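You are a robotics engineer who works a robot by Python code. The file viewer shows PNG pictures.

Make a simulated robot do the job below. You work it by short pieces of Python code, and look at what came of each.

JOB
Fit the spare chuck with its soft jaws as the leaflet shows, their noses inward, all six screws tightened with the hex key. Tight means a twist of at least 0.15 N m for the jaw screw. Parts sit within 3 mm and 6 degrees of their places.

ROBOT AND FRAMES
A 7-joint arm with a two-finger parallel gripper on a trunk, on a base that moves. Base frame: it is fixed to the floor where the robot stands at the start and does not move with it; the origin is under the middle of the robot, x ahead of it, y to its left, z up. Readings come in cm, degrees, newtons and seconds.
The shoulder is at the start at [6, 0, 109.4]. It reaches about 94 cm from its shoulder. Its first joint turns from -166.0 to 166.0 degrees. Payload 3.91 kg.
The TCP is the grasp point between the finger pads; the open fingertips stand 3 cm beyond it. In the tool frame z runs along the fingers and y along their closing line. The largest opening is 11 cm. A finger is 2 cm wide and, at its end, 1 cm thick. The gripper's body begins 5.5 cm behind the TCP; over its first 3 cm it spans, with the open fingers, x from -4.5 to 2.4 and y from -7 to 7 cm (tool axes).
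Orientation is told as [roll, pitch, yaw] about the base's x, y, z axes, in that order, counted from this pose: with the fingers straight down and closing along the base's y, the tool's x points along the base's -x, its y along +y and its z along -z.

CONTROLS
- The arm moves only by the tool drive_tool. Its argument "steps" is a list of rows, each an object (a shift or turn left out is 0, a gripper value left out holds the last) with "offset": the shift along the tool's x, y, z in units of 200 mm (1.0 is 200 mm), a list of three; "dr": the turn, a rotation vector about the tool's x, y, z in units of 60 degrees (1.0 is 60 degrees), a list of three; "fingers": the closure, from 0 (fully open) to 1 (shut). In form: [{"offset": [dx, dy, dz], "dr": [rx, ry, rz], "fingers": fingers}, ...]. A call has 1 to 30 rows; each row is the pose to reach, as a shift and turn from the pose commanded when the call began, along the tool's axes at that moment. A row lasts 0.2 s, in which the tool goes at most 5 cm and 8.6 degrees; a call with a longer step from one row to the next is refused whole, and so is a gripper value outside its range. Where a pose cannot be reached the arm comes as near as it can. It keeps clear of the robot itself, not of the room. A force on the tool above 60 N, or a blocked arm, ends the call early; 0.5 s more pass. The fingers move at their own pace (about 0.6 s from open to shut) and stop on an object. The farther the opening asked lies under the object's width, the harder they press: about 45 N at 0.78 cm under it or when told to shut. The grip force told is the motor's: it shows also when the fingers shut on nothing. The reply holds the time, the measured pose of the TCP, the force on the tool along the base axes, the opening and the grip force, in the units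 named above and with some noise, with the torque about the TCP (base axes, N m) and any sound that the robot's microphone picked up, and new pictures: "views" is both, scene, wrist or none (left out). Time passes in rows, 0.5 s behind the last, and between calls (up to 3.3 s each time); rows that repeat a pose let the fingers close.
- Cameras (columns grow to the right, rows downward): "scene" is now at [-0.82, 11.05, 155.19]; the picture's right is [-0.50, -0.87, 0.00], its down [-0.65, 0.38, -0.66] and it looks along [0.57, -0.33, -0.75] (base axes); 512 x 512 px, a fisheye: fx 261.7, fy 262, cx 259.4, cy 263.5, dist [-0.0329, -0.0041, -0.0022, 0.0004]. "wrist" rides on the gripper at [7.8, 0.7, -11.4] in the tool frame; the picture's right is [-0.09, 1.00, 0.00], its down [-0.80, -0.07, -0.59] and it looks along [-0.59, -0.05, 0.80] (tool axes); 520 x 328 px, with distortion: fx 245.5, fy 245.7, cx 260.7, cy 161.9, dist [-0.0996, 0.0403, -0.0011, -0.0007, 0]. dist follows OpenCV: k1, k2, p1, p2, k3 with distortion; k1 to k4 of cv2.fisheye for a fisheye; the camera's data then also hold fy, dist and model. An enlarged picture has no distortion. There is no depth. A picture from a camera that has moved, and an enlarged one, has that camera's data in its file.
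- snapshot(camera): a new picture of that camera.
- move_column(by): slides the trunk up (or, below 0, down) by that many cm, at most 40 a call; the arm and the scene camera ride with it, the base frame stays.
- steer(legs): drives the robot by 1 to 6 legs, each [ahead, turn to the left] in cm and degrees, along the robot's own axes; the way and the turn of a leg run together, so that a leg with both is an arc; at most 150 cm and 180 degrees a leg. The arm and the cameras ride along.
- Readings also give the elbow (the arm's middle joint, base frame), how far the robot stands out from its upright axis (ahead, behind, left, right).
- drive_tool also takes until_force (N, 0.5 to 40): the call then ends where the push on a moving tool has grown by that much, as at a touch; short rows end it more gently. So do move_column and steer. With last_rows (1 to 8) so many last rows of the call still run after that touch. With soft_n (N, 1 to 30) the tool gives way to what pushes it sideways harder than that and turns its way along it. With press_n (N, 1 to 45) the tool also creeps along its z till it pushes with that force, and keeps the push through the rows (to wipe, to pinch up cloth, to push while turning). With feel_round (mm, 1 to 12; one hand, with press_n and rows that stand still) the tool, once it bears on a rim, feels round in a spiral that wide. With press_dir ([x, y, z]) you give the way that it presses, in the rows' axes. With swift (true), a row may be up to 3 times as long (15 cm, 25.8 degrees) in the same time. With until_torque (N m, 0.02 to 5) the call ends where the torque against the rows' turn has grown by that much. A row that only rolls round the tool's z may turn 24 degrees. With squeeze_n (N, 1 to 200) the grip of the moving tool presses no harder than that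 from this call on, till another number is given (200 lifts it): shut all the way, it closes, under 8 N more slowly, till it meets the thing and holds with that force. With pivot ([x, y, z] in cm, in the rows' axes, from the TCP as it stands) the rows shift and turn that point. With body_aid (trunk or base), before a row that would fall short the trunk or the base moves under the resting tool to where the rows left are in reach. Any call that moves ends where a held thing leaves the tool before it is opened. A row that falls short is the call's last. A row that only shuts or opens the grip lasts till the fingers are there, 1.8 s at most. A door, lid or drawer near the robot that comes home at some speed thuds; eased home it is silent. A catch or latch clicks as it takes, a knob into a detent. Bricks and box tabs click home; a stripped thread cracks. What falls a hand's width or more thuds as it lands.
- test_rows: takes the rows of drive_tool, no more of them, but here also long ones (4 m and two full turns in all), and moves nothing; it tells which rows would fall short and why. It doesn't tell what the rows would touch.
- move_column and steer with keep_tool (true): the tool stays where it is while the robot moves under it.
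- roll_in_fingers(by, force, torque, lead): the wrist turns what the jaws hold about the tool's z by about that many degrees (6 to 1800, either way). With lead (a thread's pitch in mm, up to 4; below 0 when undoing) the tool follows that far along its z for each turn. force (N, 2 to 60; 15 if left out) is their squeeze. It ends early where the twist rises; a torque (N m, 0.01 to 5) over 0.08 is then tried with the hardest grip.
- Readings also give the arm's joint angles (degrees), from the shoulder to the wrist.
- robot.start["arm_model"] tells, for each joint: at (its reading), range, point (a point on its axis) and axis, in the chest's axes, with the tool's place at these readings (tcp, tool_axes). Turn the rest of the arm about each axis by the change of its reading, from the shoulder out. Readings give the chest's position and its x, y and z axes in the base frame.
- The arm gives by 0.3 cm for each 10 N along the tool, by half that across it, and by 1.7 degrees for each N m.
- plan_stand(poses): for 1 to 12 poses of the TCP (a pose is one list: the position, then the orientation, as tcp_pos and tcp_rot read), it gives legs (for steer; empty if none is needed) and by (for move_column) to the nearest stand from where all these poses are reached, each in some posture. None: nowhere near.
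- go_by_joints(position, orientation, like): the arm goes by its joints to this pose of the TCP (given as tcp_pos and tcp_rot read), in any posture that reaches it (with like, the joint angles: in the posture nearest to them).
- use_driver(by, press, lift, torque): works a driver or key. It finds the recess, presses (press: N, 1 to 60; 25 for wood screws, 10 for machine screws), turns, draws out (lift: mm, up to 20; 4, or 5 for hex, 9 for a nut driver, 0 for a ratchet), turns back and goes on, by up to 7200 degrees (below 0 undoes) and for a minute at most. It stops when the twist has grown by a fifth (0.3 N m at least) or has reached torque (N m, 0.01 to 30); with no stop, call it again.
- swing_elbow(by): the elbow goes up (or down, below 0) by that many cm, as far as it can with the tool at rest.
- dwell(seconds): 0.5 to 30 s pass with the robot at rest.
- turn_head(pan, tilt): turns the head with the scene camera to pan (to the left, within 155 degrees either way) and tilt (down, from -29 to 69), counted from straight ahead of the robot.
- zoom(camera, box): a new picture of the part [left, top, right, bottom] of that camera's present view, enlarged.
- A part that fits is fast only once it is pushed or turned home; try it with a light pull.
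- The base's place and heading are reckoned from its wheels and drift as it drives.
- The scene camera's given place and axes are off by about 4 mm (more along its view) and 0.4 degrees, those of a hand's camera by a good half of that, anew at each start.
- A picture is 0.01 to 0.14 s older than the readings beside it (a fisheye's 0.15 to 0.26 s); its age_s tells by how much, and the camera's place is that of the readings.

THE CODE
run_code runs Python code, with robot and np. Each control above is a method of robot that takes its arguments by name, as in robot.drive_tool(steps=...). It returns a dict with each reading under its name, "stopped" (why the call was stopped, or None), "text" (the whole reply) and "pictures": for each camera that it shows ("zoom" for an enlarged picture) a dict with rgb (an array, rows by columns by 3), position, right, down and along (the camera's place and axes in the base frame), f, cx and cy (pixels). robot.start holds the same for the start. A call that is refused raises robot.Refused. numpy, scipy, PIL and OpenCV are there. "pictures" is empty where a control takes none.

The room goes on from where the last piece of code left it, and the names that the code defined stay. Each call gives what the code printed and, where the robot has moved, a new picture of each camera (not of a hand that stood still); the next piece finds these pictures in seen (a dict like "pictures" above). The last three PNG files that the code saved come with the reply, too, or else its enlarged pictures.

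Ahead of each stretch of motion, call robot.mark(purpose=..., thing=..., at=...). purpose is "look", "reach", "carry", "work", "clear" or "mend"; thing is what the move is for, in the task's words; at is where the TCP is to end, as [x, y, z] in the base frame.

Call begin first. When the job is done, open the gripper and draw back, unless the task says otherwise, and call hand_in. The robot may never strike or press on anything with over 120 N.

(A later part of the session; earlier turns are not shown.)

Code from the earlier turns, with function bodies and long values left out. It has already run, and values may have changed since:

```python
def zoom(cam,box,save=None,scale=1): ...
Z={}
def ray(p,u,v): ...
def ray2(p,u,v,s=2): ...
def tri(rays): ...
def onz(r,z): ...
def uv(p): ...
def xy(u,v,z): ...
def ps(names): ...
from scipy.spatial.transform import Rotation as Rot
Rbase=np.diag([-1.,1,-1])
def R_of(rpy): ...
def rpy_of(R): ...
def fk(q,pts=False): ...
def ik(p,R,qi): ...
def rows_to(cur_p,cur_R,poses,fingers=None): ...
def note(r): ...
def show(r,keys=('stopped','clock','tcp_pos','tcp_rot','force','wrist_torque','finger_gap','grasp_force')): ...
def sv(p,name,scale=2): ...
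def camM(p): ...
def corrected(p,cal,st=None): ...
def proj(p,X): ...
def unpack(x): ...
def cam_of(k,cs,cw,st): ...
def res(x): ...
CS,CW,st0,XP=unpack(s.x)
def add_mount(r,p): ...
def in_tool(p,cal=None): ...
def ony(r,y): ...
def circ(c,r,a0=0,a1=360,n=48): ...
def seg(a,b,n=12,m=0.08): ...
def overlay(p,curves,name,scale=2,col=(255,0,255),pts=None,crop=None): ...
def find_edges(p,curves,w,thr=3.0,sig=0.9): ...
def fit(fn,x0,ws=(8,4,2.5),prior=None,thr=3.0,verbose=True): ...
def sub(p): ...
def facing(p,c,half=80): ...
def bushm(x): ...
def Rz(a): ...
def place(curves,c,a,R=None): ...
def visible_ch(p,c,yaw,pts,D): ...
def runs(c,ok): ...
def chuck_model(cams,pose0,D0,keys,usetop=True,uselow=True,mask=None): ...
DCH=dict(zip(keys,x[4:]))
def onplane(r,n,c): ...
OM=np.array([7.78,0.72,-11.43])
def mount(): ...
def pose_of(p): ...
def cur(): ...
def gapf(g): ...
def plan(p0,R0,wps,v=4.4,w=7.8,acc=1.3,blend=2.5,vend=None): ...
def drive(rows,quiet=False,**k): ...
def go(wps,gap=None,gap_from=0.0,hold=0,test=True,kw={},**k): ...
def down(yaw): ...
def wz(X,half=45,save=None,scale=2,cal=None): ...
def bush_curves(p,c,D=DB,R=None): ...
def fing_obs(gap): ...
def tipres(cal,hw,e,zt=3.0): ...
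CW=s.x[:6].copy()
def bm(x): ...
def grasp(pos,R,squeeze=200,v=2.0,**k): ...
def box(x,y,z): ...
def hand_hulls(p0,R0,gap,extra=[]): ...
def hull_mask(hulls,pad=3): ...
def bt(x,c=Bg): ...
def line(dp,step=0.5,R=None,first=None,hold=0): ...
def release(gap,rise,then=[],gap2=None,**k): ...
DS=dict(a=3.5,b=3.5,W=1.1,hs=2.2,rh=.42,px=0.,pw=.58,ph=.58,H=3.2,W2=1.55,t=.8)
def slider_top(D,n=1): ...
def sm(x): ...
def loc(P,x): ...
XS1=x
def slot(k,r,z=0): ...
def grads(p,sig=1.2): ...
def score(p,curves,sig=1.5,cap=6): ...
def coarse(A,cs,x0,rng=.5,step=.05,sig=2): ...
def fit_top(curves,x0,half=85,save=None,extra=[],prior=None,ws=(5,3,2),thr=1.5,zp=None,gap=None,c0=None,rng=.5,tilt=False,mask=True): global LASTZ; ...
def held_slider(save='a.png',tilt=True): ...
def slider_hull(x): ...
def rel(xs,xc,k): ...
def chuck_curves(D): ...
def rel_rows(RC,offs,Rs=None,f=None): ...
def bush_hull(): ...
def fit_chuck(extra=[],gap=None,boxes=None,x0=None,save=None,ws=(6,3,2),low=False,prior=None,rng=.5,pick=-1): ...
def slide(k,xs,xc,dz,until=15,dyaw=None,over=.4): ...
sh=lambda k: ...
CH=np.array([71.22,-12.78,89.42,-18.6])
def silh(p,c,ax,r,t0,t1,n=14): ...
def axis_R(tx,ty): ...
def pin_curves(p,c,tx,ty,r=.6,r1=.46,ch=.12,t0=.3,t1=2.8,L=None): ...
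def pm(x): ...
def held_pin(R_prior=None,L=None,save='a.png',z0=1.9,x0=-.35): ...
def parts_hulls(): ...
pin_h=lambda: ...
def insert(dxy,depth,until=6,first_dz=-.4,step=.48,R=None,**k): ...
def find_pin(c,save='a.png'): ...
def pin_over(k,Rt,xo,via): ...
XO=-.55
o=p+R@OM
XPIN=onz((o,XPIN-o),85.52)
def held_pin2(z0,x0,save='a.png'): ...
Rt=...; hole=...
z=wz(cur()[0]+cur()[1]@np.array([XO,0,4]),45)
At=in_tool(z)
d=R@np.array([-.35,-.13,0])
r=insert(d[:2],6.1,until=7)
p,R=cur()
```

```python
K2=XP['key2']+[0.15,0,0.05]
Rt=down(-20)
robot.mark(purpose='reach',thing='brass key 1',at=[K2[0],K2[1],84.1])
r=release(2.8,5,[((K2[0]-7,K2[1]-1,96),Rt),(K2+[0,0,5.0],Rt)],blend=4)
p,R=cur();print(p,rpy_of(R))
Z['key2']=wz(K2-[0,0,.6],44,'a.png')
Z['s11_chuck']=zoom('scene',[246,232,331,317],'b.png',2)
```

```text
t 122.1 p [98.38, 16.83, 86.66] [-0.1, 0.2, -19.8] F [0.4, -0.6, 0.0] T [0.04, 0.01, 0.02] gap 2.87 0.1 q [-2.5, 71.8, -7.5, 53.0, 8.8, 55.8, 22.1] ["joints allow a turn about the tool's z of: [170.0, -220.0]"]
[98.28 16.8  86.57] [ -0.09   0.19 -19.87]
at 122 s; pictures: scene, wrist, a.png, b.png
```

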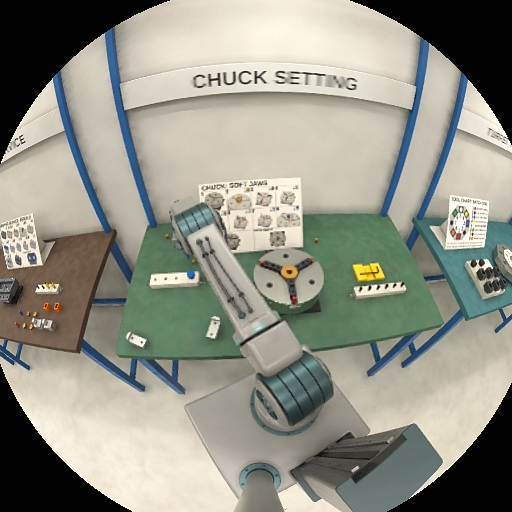

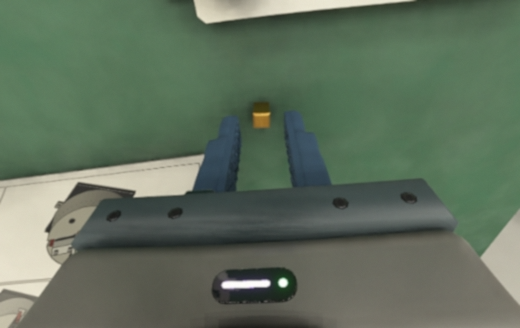

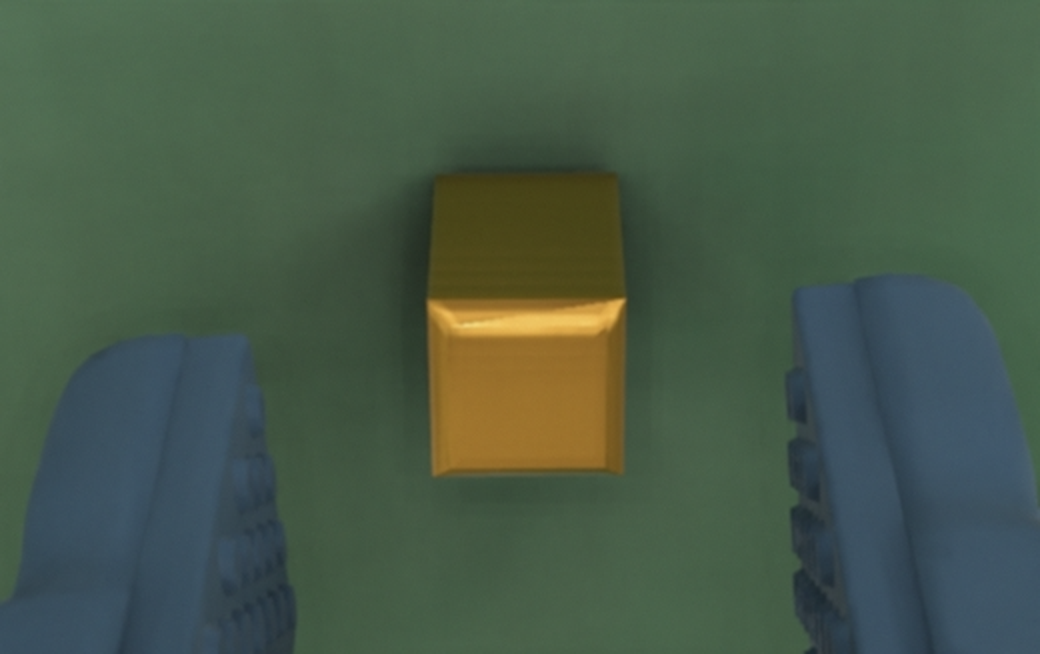

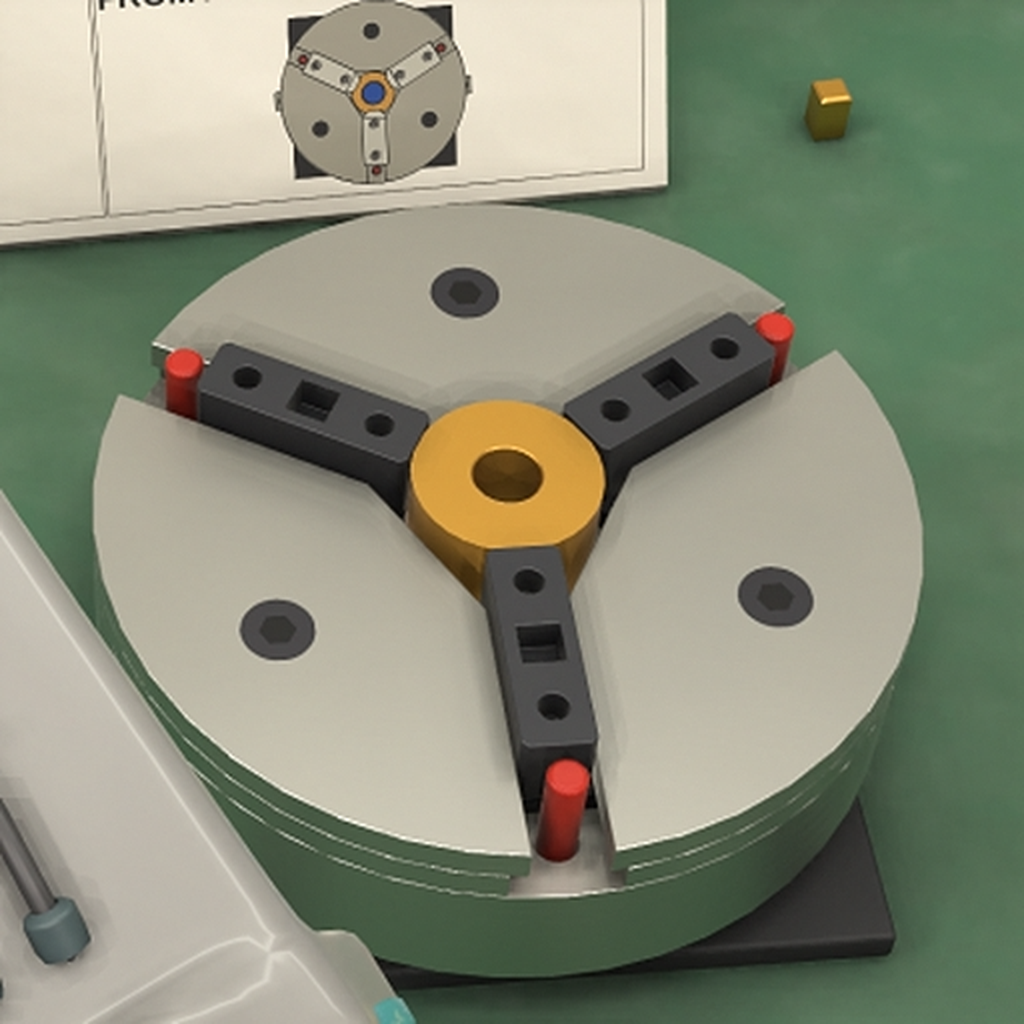

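```python
A=corrected(Z['key2'],CW)
for zz in (81.4,81.55,81.7,81.85):
    c=[onz(ray2(A,*q),zz) for q in [(427,299),(626,298),(624,474),(432,477)]]
    m=np.mean(c,0);print(zz,m,[round(float(np.linalg.norm(c[i]-c[i-1])),3) for i in range(4)],np.degrees(np.arctan2(*(c[3]+c[2]-c[0]-c[1])[[1,0]])))
    n=(c[3]+c[2]-c[0]-c[1]);n/=np.linalg.norm(n);print('  bottom',onplane(ray2(A,526,174),n,c[0])[2])
A=corrected(Z['sl1a'],CW);n=Rz(XS1[3])@np.array([1.,0,0])
print('pocket floor',onplane(ray2(A,508,397),n,XS1[:3]+n*.66)-XS1[:3],[loc(onz(ray2(A,*q),XS1[2]),XS1) for q in [(446,345),(554,338),(561,437),(458,444)]])
print('hole step',onplane(ray2(A,487,219),n,XS1[:3]+n*(-2.2+.44))-XS1[:3])
```

```text
81.4 [98.79 16.52 81.4 ] [1.246, 1.24, 1.23, 1.245] -24.408426512629752
  bottom 79.41583880250988
81.55 [98.72 16.55 81.55] [1.234, 1.229, 1.219, 1.234] -24.40842651262975
  bottom 79.58386677067463
81.7 [98.65 16.58 81.7 ] [1.223, 1.217, 1.208, 1.223] -24.40842651262996
  bottom 79.75189473883935
81.85 [98.59 16.61 81.85] [1.212, 1.206, 1.197, 1.211] -24.408426512629752
  bottom 79.91992270700409
pocket floor [ 0.66  0.01 -1.16] [array([-0.66, -0.63,  0.  ]), array([-0.64,  0.66,  0.  ]), array([0.68, 0.64, 0.  ]), array([ 0.67, -0.64,  0.  ])]
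hole step [-1.76 -0.14 -1.07]
at 122 s; pictures: none, as the robot has not moved
```

```python
DK=dict(s=.605,ch=.13,H=2.2)
def key_curves(near=True):
    s,ch=DK['s'],DK['ch'];m=.12
    return [seg((-s,-s,-ch),(-s,s,-ch),12,m),seg((s,-s,-ch),(s,s,-ch),12,m),seg((-s,s,-ch),(s,s,-ch),12,m),seg((-s,-s,-ch),(s,-s,-ch),12,m),
            seg((-s,-s,-DK['H']+ch),(-s,s,-DK['H']+ch),12,m)]
KP=np.array([98.56,16.62,82.05]);Rt=down(-24.4)
r=grasp(KP+[0,0,2.35],Rt)
p,R=cur();print(p,rpy_of(R),'key in tool',R.T@(KP-p))
def key_over(k,yaw,via,z=96.0):
    e=slot(k,6.4);e[2]=z;p,R=cur()
    robot.mark(purpose='carry',thing='brass key',at=[e[0],e[1],94.2])
    r=go(via(p,e)+[(e,down(yaw))],blend=3)
    p,R=cur();print(p,rpy_of(R));return r
if 1.0<r['finger_gap']<1.3:
    key_over(1,CH[3],lambda p,e:[(p+[-2,-.5,9],down(-24)),(p+[-12,-8,13.5],down(-22)),(e+[1.5,2,1.5],down(CH[3]))])
    p,R=cur();Zk=wz(p+R@np.array([0,0,3.8]),44,'a.png')
```

```text
t 123.5 p [98.61, 16.58, 84.44] [-0.1, -0.2, -24.5] F [0.6, -0.2, 0.9] T [0.05, 0.0, 0.0] gap 1.08 44.9 q [-2.7, 74.6, -8.4, 50.8, 9.7, 55.0, 26.4] ['mean force: [-0.05, 0.0, 0.29]', "joints allow a turn about the tool's z of: [160.0, -220.0]"]
[98.7  16.69 84.52] [ -0.01  -0.34 -24.52] key in tool [ 0.11 -0.12  2.47]
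t 127.1 p [65.33, -11.05, 95.72] [0.3, 0.2, -18.5] F [-0.4, 0.1, -0.1] T [-0.02, 0.0, 0.0] gap 1.08 45.1 q [32.4, 30.0, -5.9, 125.6, 7.6, 25.1, -18.9] ["joints allow a turn about the tool's z of: [240.0, -220.0]"]
[ 65.22 -11.08  95.79] [  0.18   0.19 -18.55]
at 127 s; pictures: scene, wrist, a.png
```

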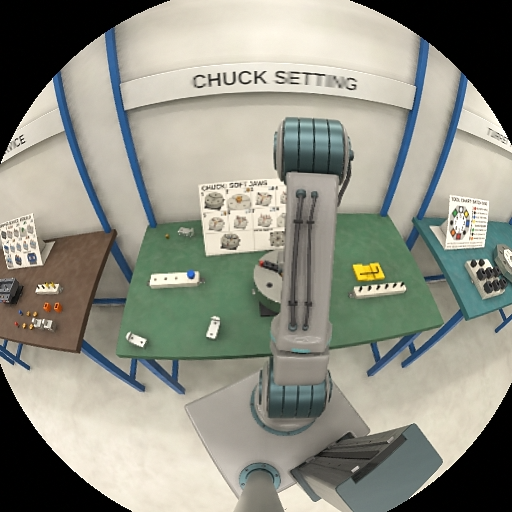

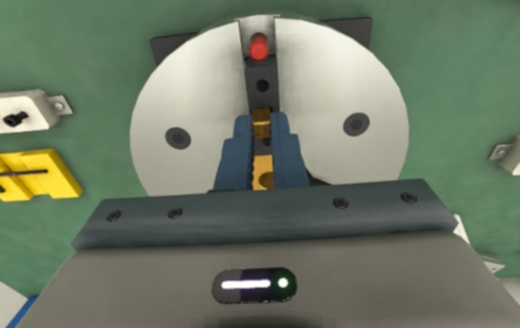

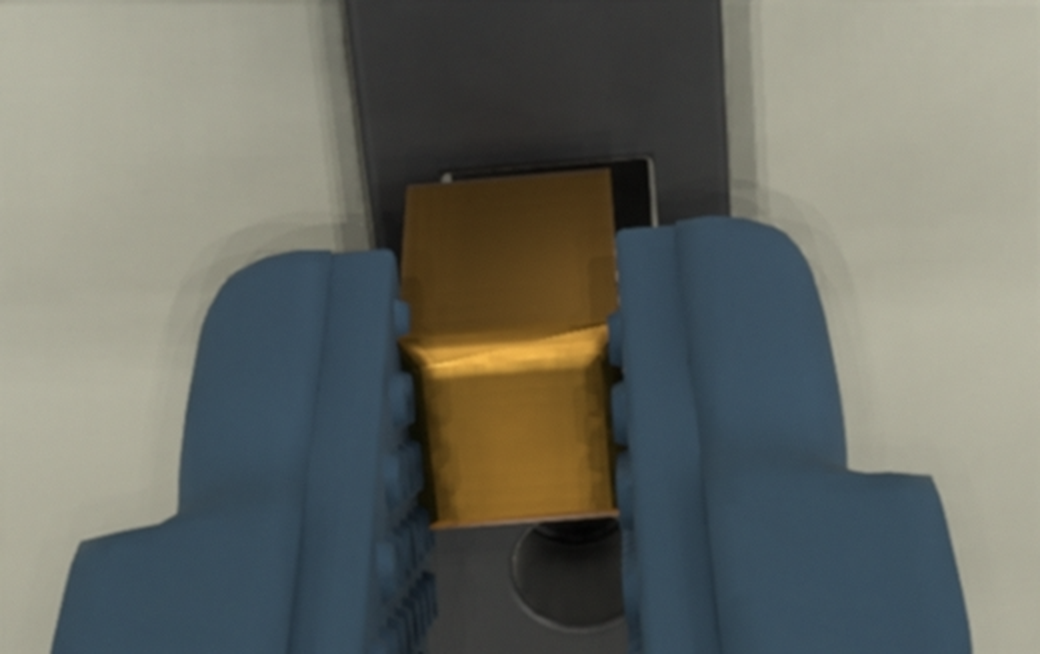

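```python
def held_key(z0,save='a.png'):
    p,R=cur();z=wz(p+R@np.array([0,0,3.8]),44);A=corrected(z,CW)
    s,ch,H=DK['s'],DK['ch'],DK['H']
    cs=[seg((-s,-s,-ch),(-s,s,-ch),14,.15),seg((s,-s,-ch),(s,s,-ch),14,.15),seg((-s,-s,-H+ch),(-s,s,-H+ch),14,.1),seg((-s,-s,-H+ch),(-s,-s,-H+.9),8),seg((-s,s,-H+ch),(-s,s,-H+.7),8)]
    F=R@Rbase
    def al(x): return place(cs,p+R@np.array([x[0],x[1],x[2]]),0,F@Rz(x[3]))
    best=max((score(A,al([dx,-.01,z0,0]),2),dx) for dx in np.arange(-.4,.41,.02))
    x=fit(lambda x:[(A,al(x))],[best[1],-.01,z0,0],ws=(5,3,2),thr=1.2,prior=[1,1,.02,1])
    if save: overlay(A,al(x),save)
    return x,p+R@np.array([x[0],x[1],x[2]+H])
def key_target(k,z0,inward):
    xk,kb=held_key(z0);p,R=cur()
    kh=box((-.75,.75),(-.75,.75),(z0,z0+2.2))@R.T+p+R@np.array([xk[0],0,0])
    xc=fit_chuck(parts_hulls()+[kh])
    xs=fit_top(slider_top(DS,2),[*(xc[:3]+Rz(xc[3]+60+120*k)@np.array([6.4,0,1.43])),xc[3]+60+120*k],60,'b.png',extra=[kh],prior=[1,1,.01,1],rng=.25,c0=p+R@np.array([1.2,0,5]))
    rel(xs,xc,k);d=xs[:3]-kb;dy=(xs[3]-rpy_of(R)[2]-xk[3]+45)%90-45
    print('move',d,'turn',dy);return d,dy
d,dy=key_target(1,2.42,False)
```

```text
fit [0.052, -0.013, 2.417, 0.024] sd [0.011, 0.006, 0.019, 0.496] n 57 58 med 0.3
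fit [71.37, -13.002, 89.436, -18.66] sd [0.003, 0.003, 0.007, 0.028] n 392 392 med 0.21
fit [65.364, -10.907, 91.024, 161.413] sd [0.009, 0.006, 0.033, 0.162] n 75 94 med 0.21
in slot frame [ 6.36 -0.06  1.59] yaw 0.07
move [ 0.2   0.15 -0.15] turn -0.057323169788389805
at 127 s; pictures: a.png, b.png
```

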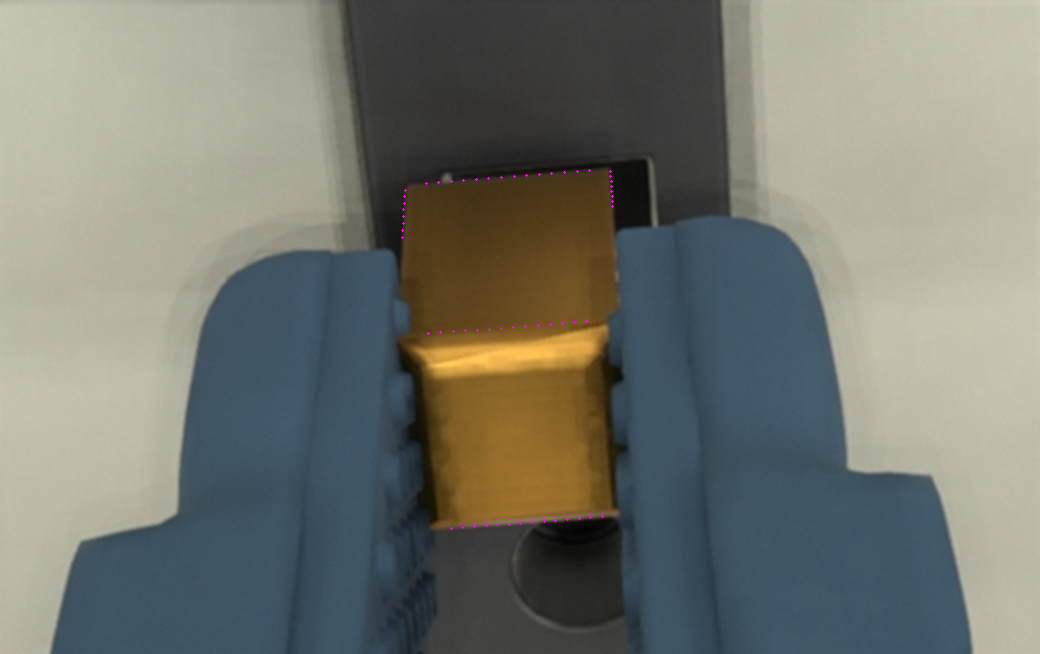

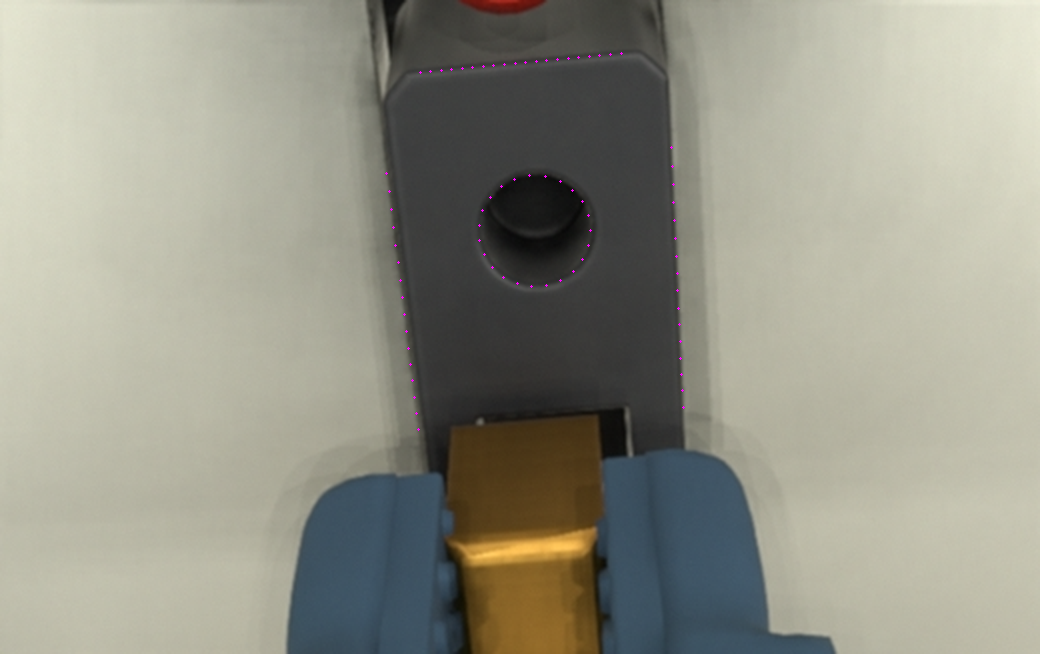

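```python
r=insert(d[:2],1.75,until=6,first_dz=0.0,step=.3)
p,R=cur();wz(p+R@np.array([0,0,3.5]),50,'a.png');
```

```text
t 129.1 p [65.58, -10.93, 94.44] [0.3, 0.1, -18.6] F [0.9, -0.1, 1.5] T [-0.05, 0.01, 0.02] gap 1.08 44.9 q [32.4, 31.9, -5.5, 125.4, 8.0, 23.3, -18.9] ["joints allow a turn about the tool's z of: [240.0, -220.0]", "stopped in row 7: the force on the tool changed by as much as was asked; the commanded pose now lies on the row's line, as far along as the tool got"]
went [ 0.23  0.18 -1.29] at [ 65.46 -10.91  94.51] [  0.26   0.08 -18.57]
at 129 s; pictures: scene, wrist, a.png
```

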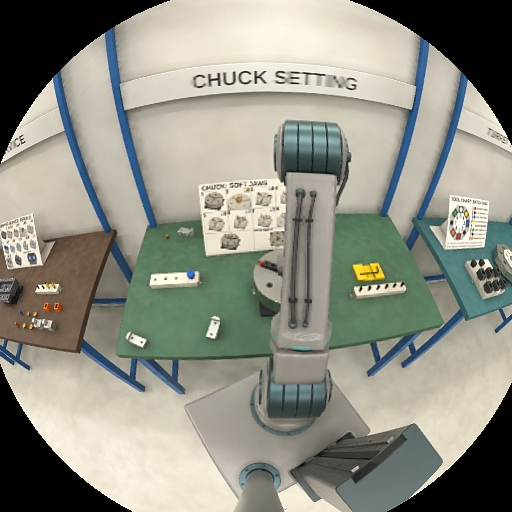

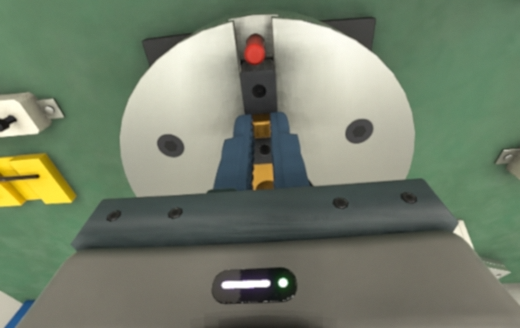

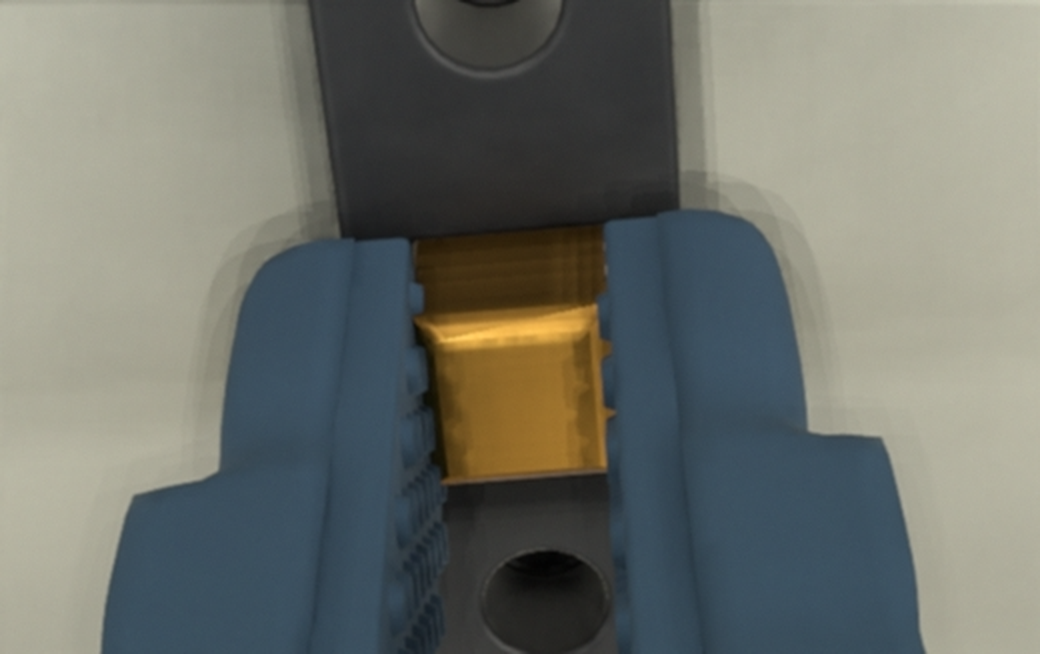

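```python
K1=XP['key1']+[-.35,0,.4]
robot.mark(purpose='reach',thing='brass key 2',at=[K1[0],K1[1],84.4])
r=release(2.8,4,[((94,24,95),down(-26))],blend=4)
Z['s12_chuck']=zoom('scene',[246,232,331,317],'b.png',2)
r=note(robot.steer(legs=[[20.5,0]]));print(r['text']);STAND=3
p,R=cur();print(p,rpy_of(R))
Z['key1a']=wz(K1,60,'a.png')
```

```text
t 133.0 p [93.8, 24.16, 94.81] [-0.1, 0.0, -25.7] F [-1.2, -1.0, 0.9] T [-0.01, -0.01, -0.01] gap 2.76 0.0 q [-11.2, 58.4, -9.3, 67.0, 9.6, 55.4, 33.6] ["joints allow a turn about the tool's z of: [160.0, -240.0]"]
clock: 135.2
tcp_pos: [114.16, 26.82, 94.83]
tcp_rot: [0.0, 0.0, -25.7]
force: [0.0, -0.5, 0.0]
wrist_torque: [-0.01, 0.0, 0.0]
finger_gap: 2.76
grasp_force: 0.0
joint angles: [-11.2, 58.3, -9.3, 67.1, 9.6, 55.3, 33.6]
elbow: [83.34, 21.98, 132.16]
trunk travel left (down, up): [-59.9, 1.1]
robot x, y, heading: [44.58, 11.27, 6.7]
stands out: [75.7, 25.4, 25.8, 25.8]
chest position: [44.88, 11.21, 115.41]
chest axes: [[0.9925, 0.122, -0.0002], [-0.122, 0.9925, -0.0001], [0.0002, 0.0002, 1.0]]
head pan, tilt: [-30.0, 48.9]
[114.14  26.76  94.76] [ -0.08  -0.06 -25.9 ]
at 135 s; pictures: scene, wrist, b.png, a.png
```

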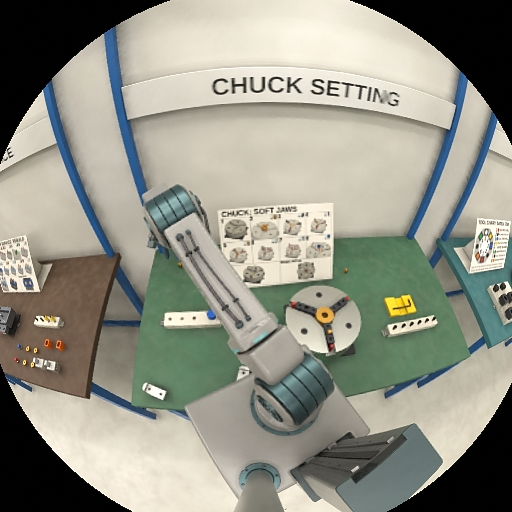

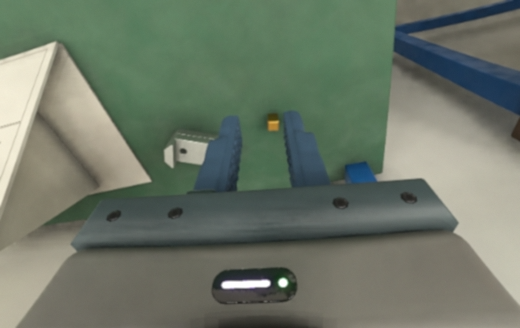

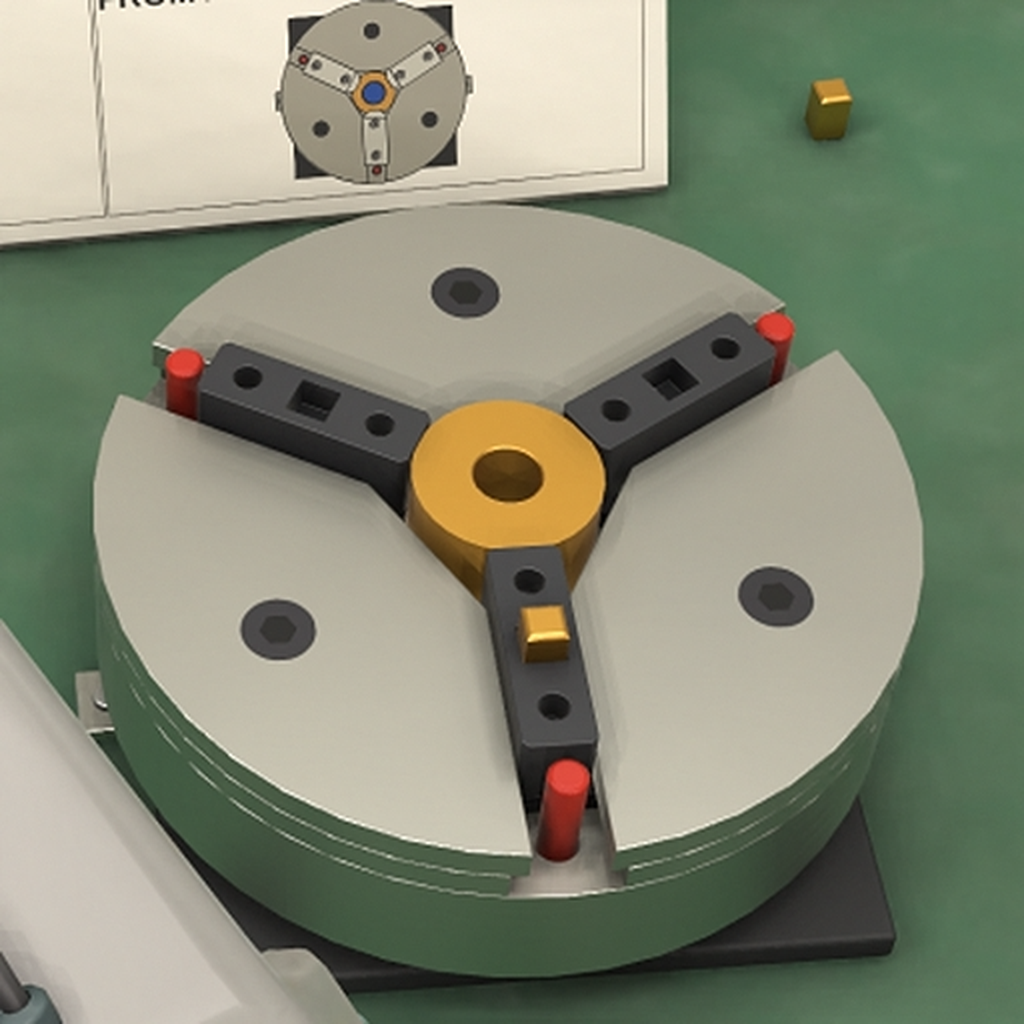

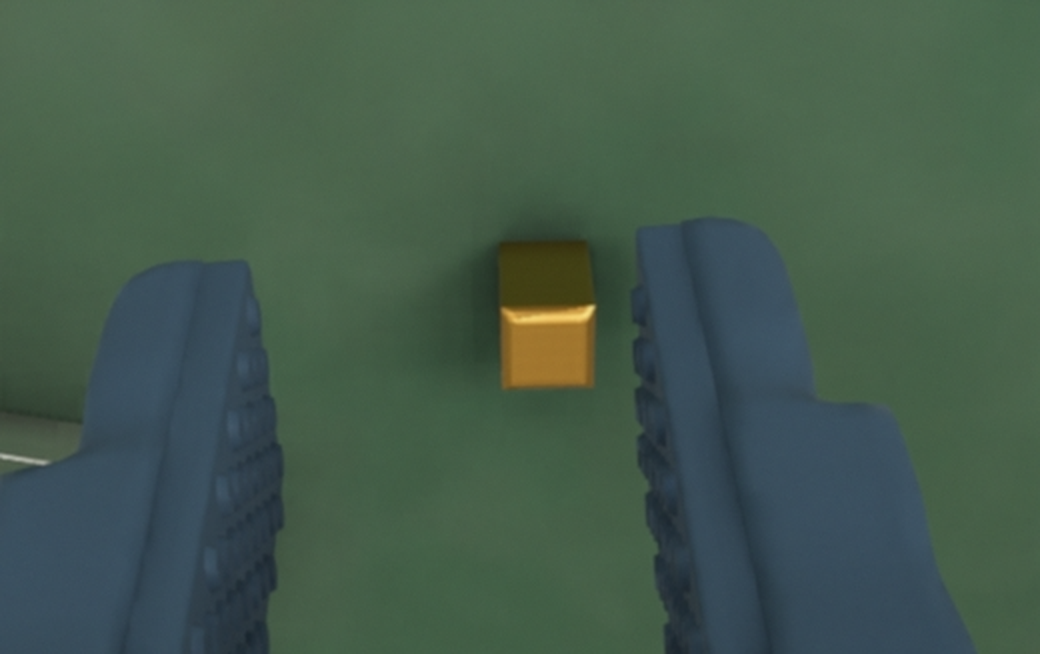

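```python
def find_key(c,yaw,save='a.png',zp=None):
    s,ch,H=DK['s'],DK['ch'],DK['H']
    z=zp or wz(np.array(c)-[0,0,.8],44);A=corrected(z,CW);best=(-1,)
    for a in np.arange(-12,13,3):
        x=coarse(A,key_curves(),[*c,yaw+a],.6,.06);sc=score(A,place(key_curves(),x[:3],x[3]),2)
        if sc>best[0]:best=(sc,x)
    x=best[1];fn=lambda y:[(A,place(key_curves(),[y[0],y[1],c[2]],y[2]))]
    y=fit(fn,x[[0,1,3]],ws=(4,2),thr=1.2);overlay(*fn(y)[0],save);return np.array([y[0],y[1],c[2],y[2]])
A=corrected(Z['key1a'],CW);c=onz(ray2(A,547,347),81.9);c[2]=82.03
KP=find_key(c,-28)
Z['s13_chuck']=zoom('scene',[283,278,368,363])
A=sub(corrected(Z['s13_chuck'],CS));fnc=chuck_model([A],CH,DCH,[],uselow=False,mask=hull_mask(parts_hulls()));xcs=fit(fnc,CH,ws=(8,4,2),prior=[1,1,.01,1])
r=grasp(KP[:3]+[0,0,2.37],down(KP[3]),v=3)
p,R=cur();print(p,rpy_of(R),'key in tool',R.T@(KP[:3]-p))
xk,kb=held_key(2.4,'b.png')
```

```text
fit [119.2, 25.189, -29.617] sd [0.004, 0.004, 0.562] n 60 60 med 0.24
fit [71.098, -12.577, 89.37, -18.524] sd [0.009, 0.012, 0.021, 0.038] n 328 338 med 0.21
t 137.6 p [119.03, 25.05, 84.39] [0.0, 0.0, -29.5] F [-0.1, 0.2, 1.1] T [0.01, 0.0, 0.01] gap 1.08 44.5 q [-7.4, 77.3, -9.3, 44.8, 10.7, 58.5, 36.2] ['mean force: [-0.02, 0.2, 0.38]', "joints allow a turn about the tool's z of: [150.0, -230.0]"]
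[119.06  25.07  84.38] [ -0.02  -0.02 -29.5 ] key in tool [-0.06  0.18  2.35]
fit [-0.122, -0.006, 2.531, -0.323] sd [0.012, 0.004, 0.023, 0.337] n 57 58 med 0.18
at 138 s; pictures: scene, wrist, a.png, b.png
```

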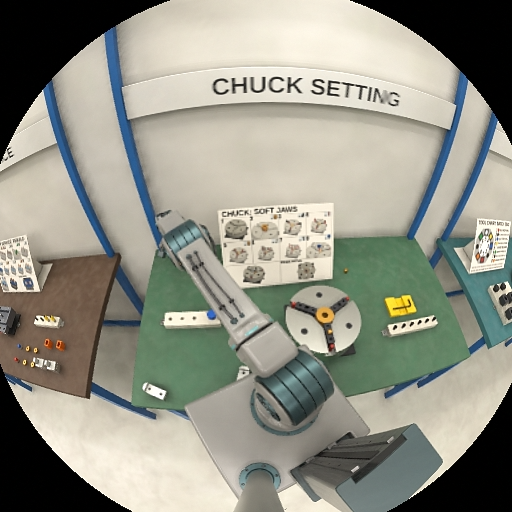

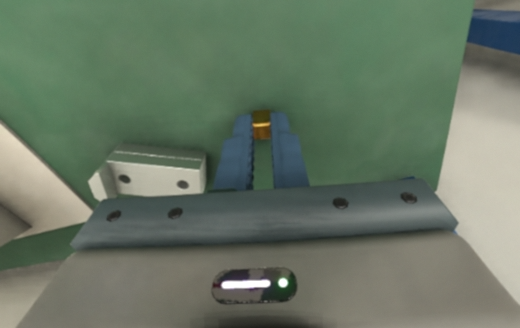

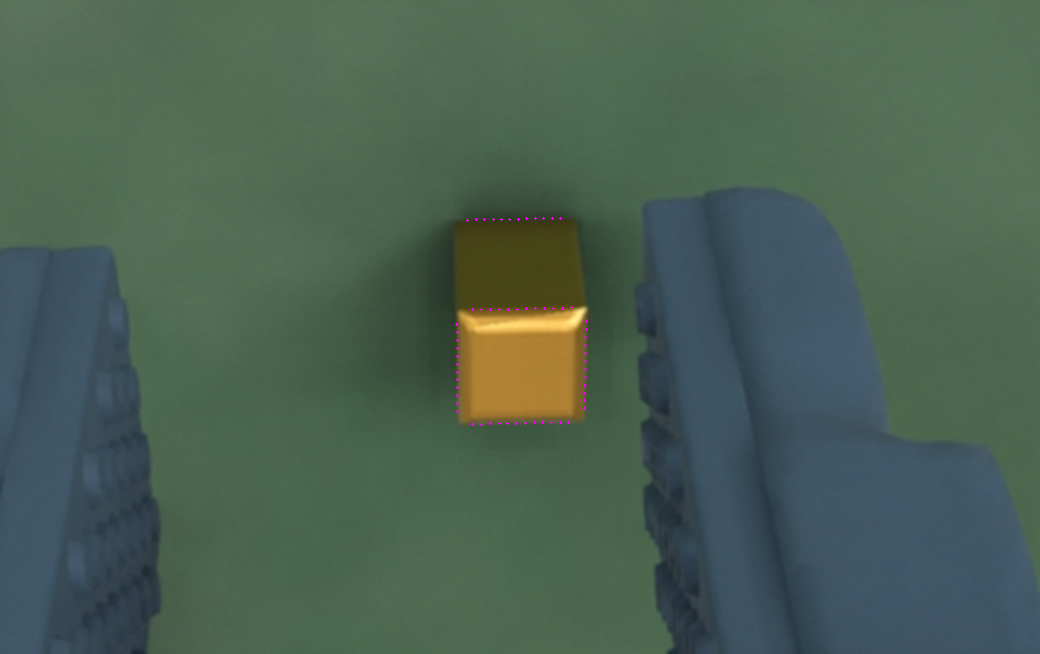

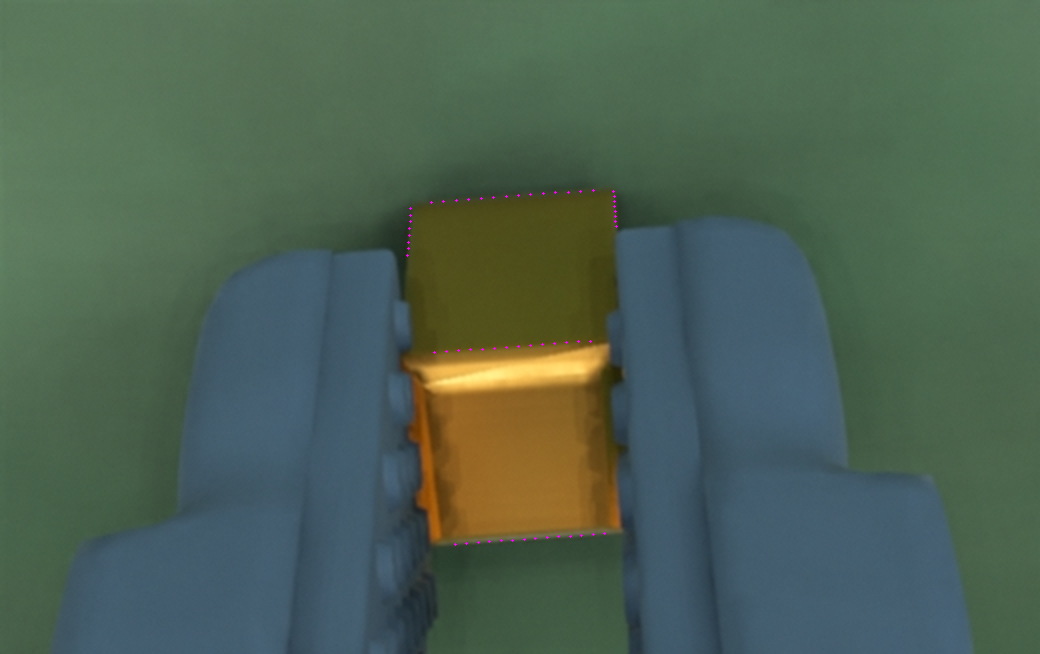

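```python
Z['jf_side']=sub(zoom('wrist',[80,125,220,213]))
CH=np.array([71.25,-12.7,89.45,-18.55])
key_over(2,CH[3]-60,lambda p,e:[(p+[-1,0,6],down(-29.5)),((99,23,97),down(-40)),(e+[2,5,2],down(CH[3]-60+5))],z=96.2)
d,dy=key_target(2,2.45,True)
```

```text
t 142.3 p [72.62, -18.73, 96.22] [-0.3, 0.1, -78.5] F [1.0, -0.5, -0.3] T [0.02, 0.01, 0.04] gap 1.08 44.8 q [43.9, 28.4, -20.2, 130.3, 22.6, 24.6, 3.1] ["joints allow a turn about the tool's z of: [210.0, -260.0]"]
[ 72.55 -18.88  96.22] [ -0.36  -0.12 -78.66]
fit [-0.071, -0.002, 2.451, -0.374] sd [0.008, 0.004, 0.015, 0.355] n 54 58 med 0.13
fit [71.22, -12.959, 89.324, -18.641] sd [0.004, 0.005, 0.006, 0.032] n 264 264 med 0.14
fit [72.551, -19.203, 90.756, 281.412] sd [0.005, 0.004, 0.01, 0.159] n 78 99 med 0.12
in slot frame [6.38 0.07 1.43] yaw 0.05
move [ 0.02 -0.24 -0.81] turn 0.4502324558216628
at 142 s; pictures: scene, wrist, a.png, b.png
```

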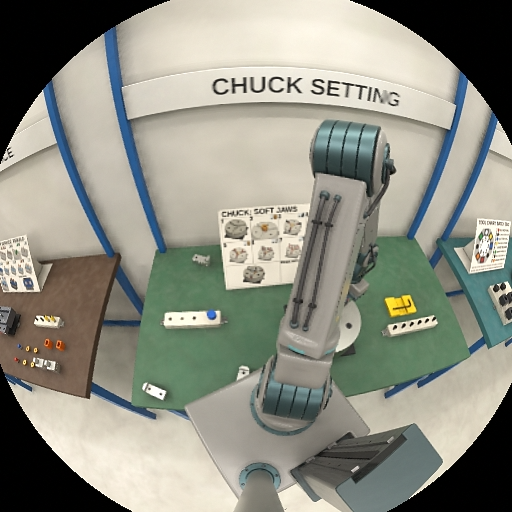

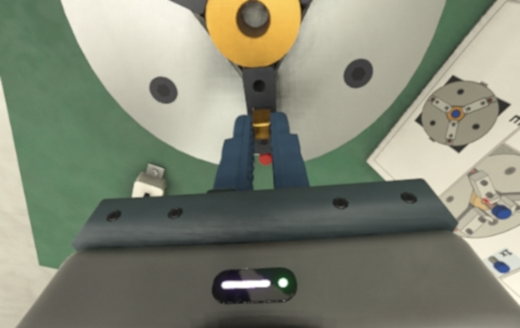

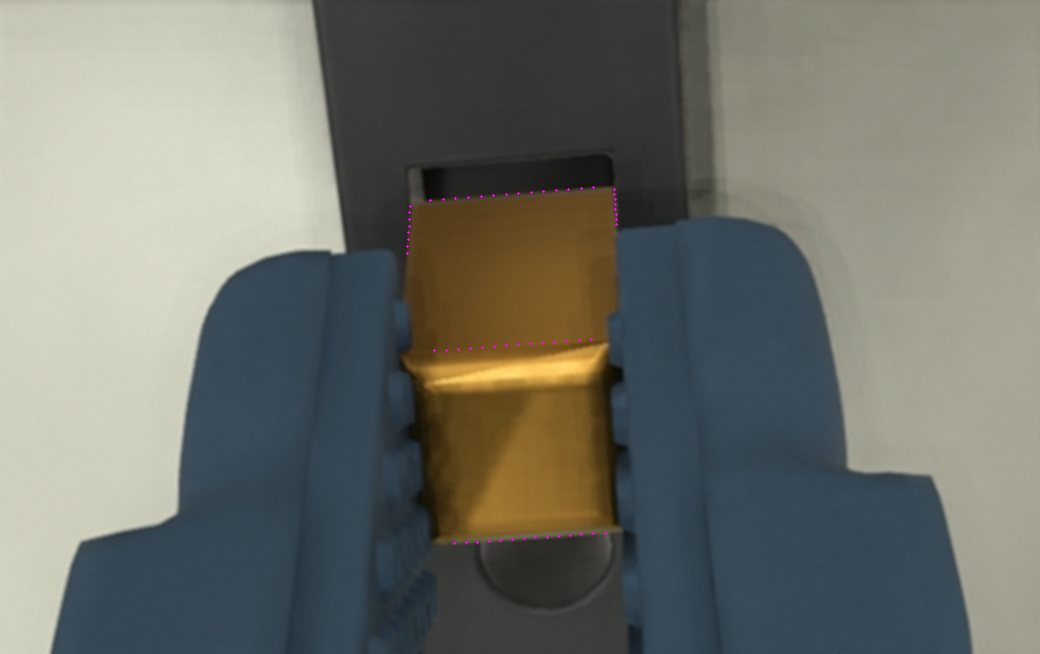

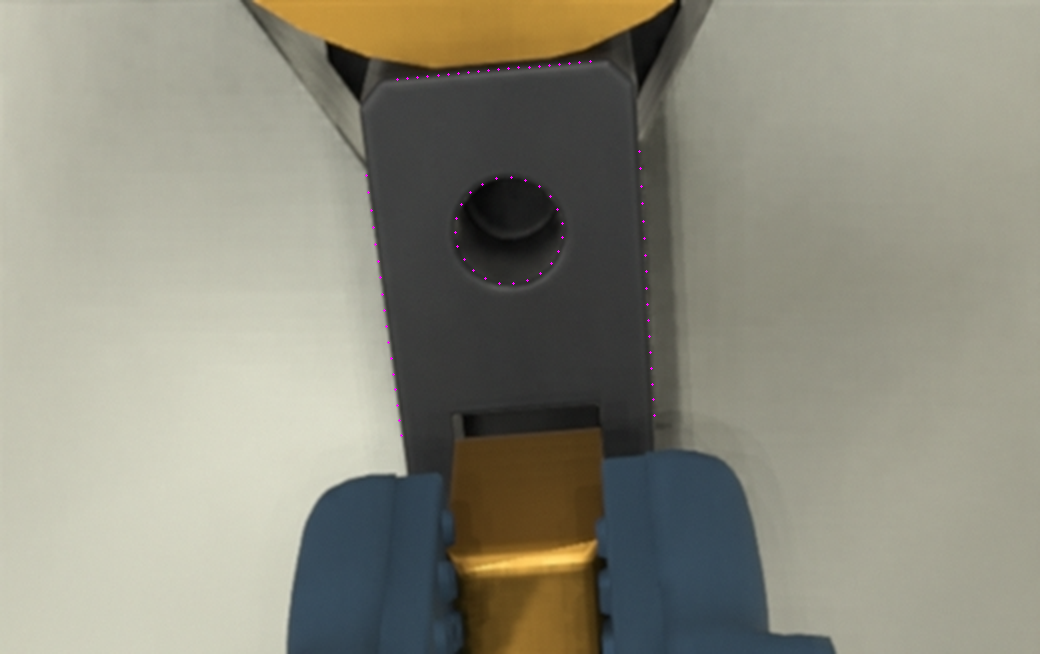

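```python
r=insert((.02,-.21),2.3,until=6,first_dz=-0.25,step=.35)
p,R=cur();wz(p+R@np.array([0,0,3.5]),50,'a.png');
```

```text
t 144.2 p [72.53, -19.01, 94.43] [-0.2, 0.1, -78.5] F [-0.6, -0.1, 1.3] T [0.06, 0.02, -0.01] gap 1.08 45.2 q [46.0, 31.1, -18.0, 130.0, 24.4, 22.1, 1.3] ["joints allow a turn about the tool's z of: [210.0, -260.0]", "stopped in row 7: the force on the tool changed by as much as was asked; the commanded pose now lies on the row's line, as far along as the tool got"]
went [ 0.09 -0.17 -1.71] at [ 72.64 -19.05  94.51] [ -0.29  -0.1  -78.6 ]
at 144 s; pictures: scene, wrist, a.png
```

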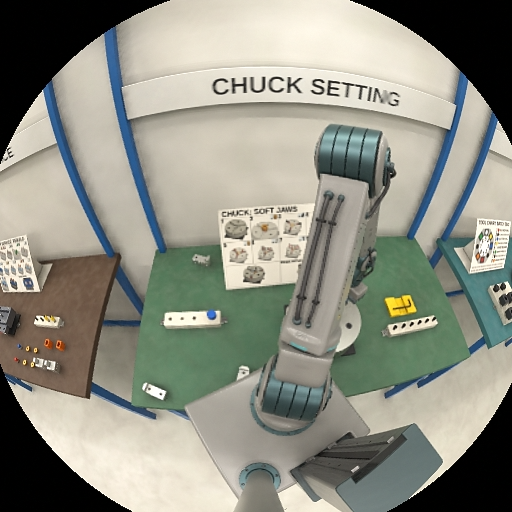

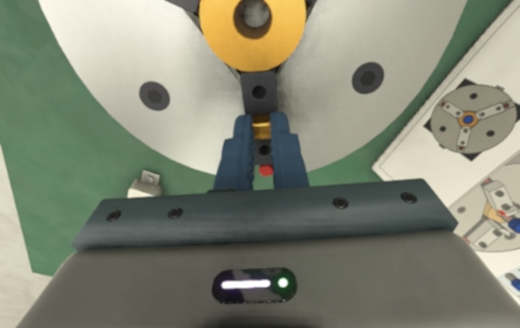

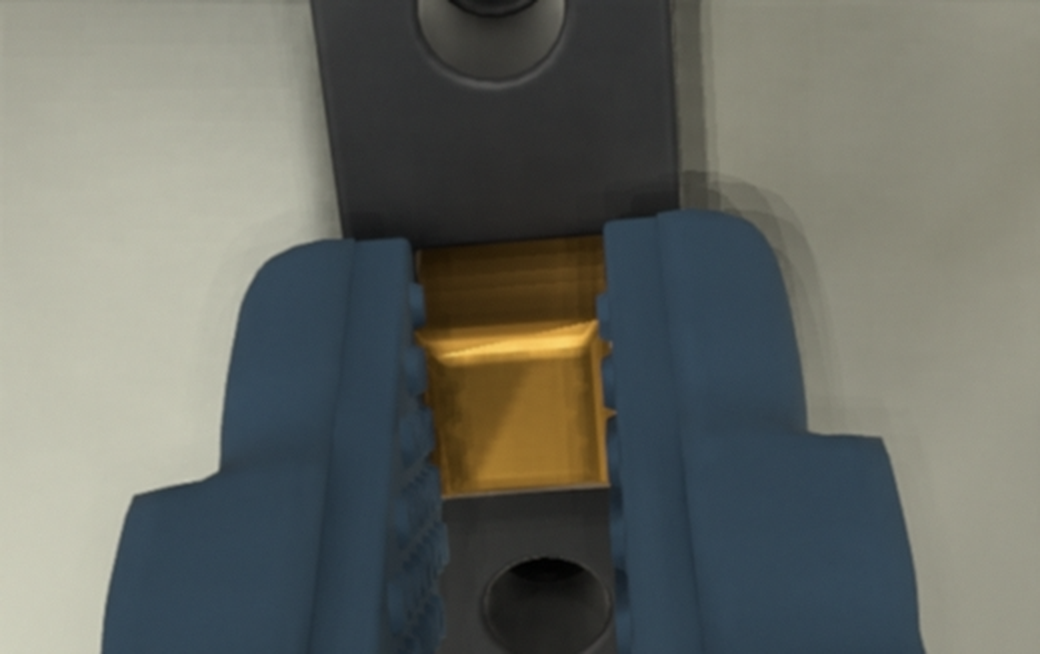

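```python
A=corrected(Z['w2_sl3'],CW)
c=[onz(ray2(A,*q),81.9) for q in [(910,550),(953,560),(947,600),(906,591)]];print(np.mean(c,0),[np.degrees(np.arctan2(*(c[i]-c[i-1])[[1,0]])) for i in range(4)])
zl=zoom('scene',[205,190,350,300],'a.png',2)
z3=zoom('scene',[325,250,368,293],'b.png',2)
```

```text
[ 88.91 -36.76  81.9 ] [np.float64(168.06935886665983), np.float64(82.94625064489362), np.float64(-13.867985227061371), np.float64(-96.47176136115642)]
at 144 s; pictures: a.png, b.png
```

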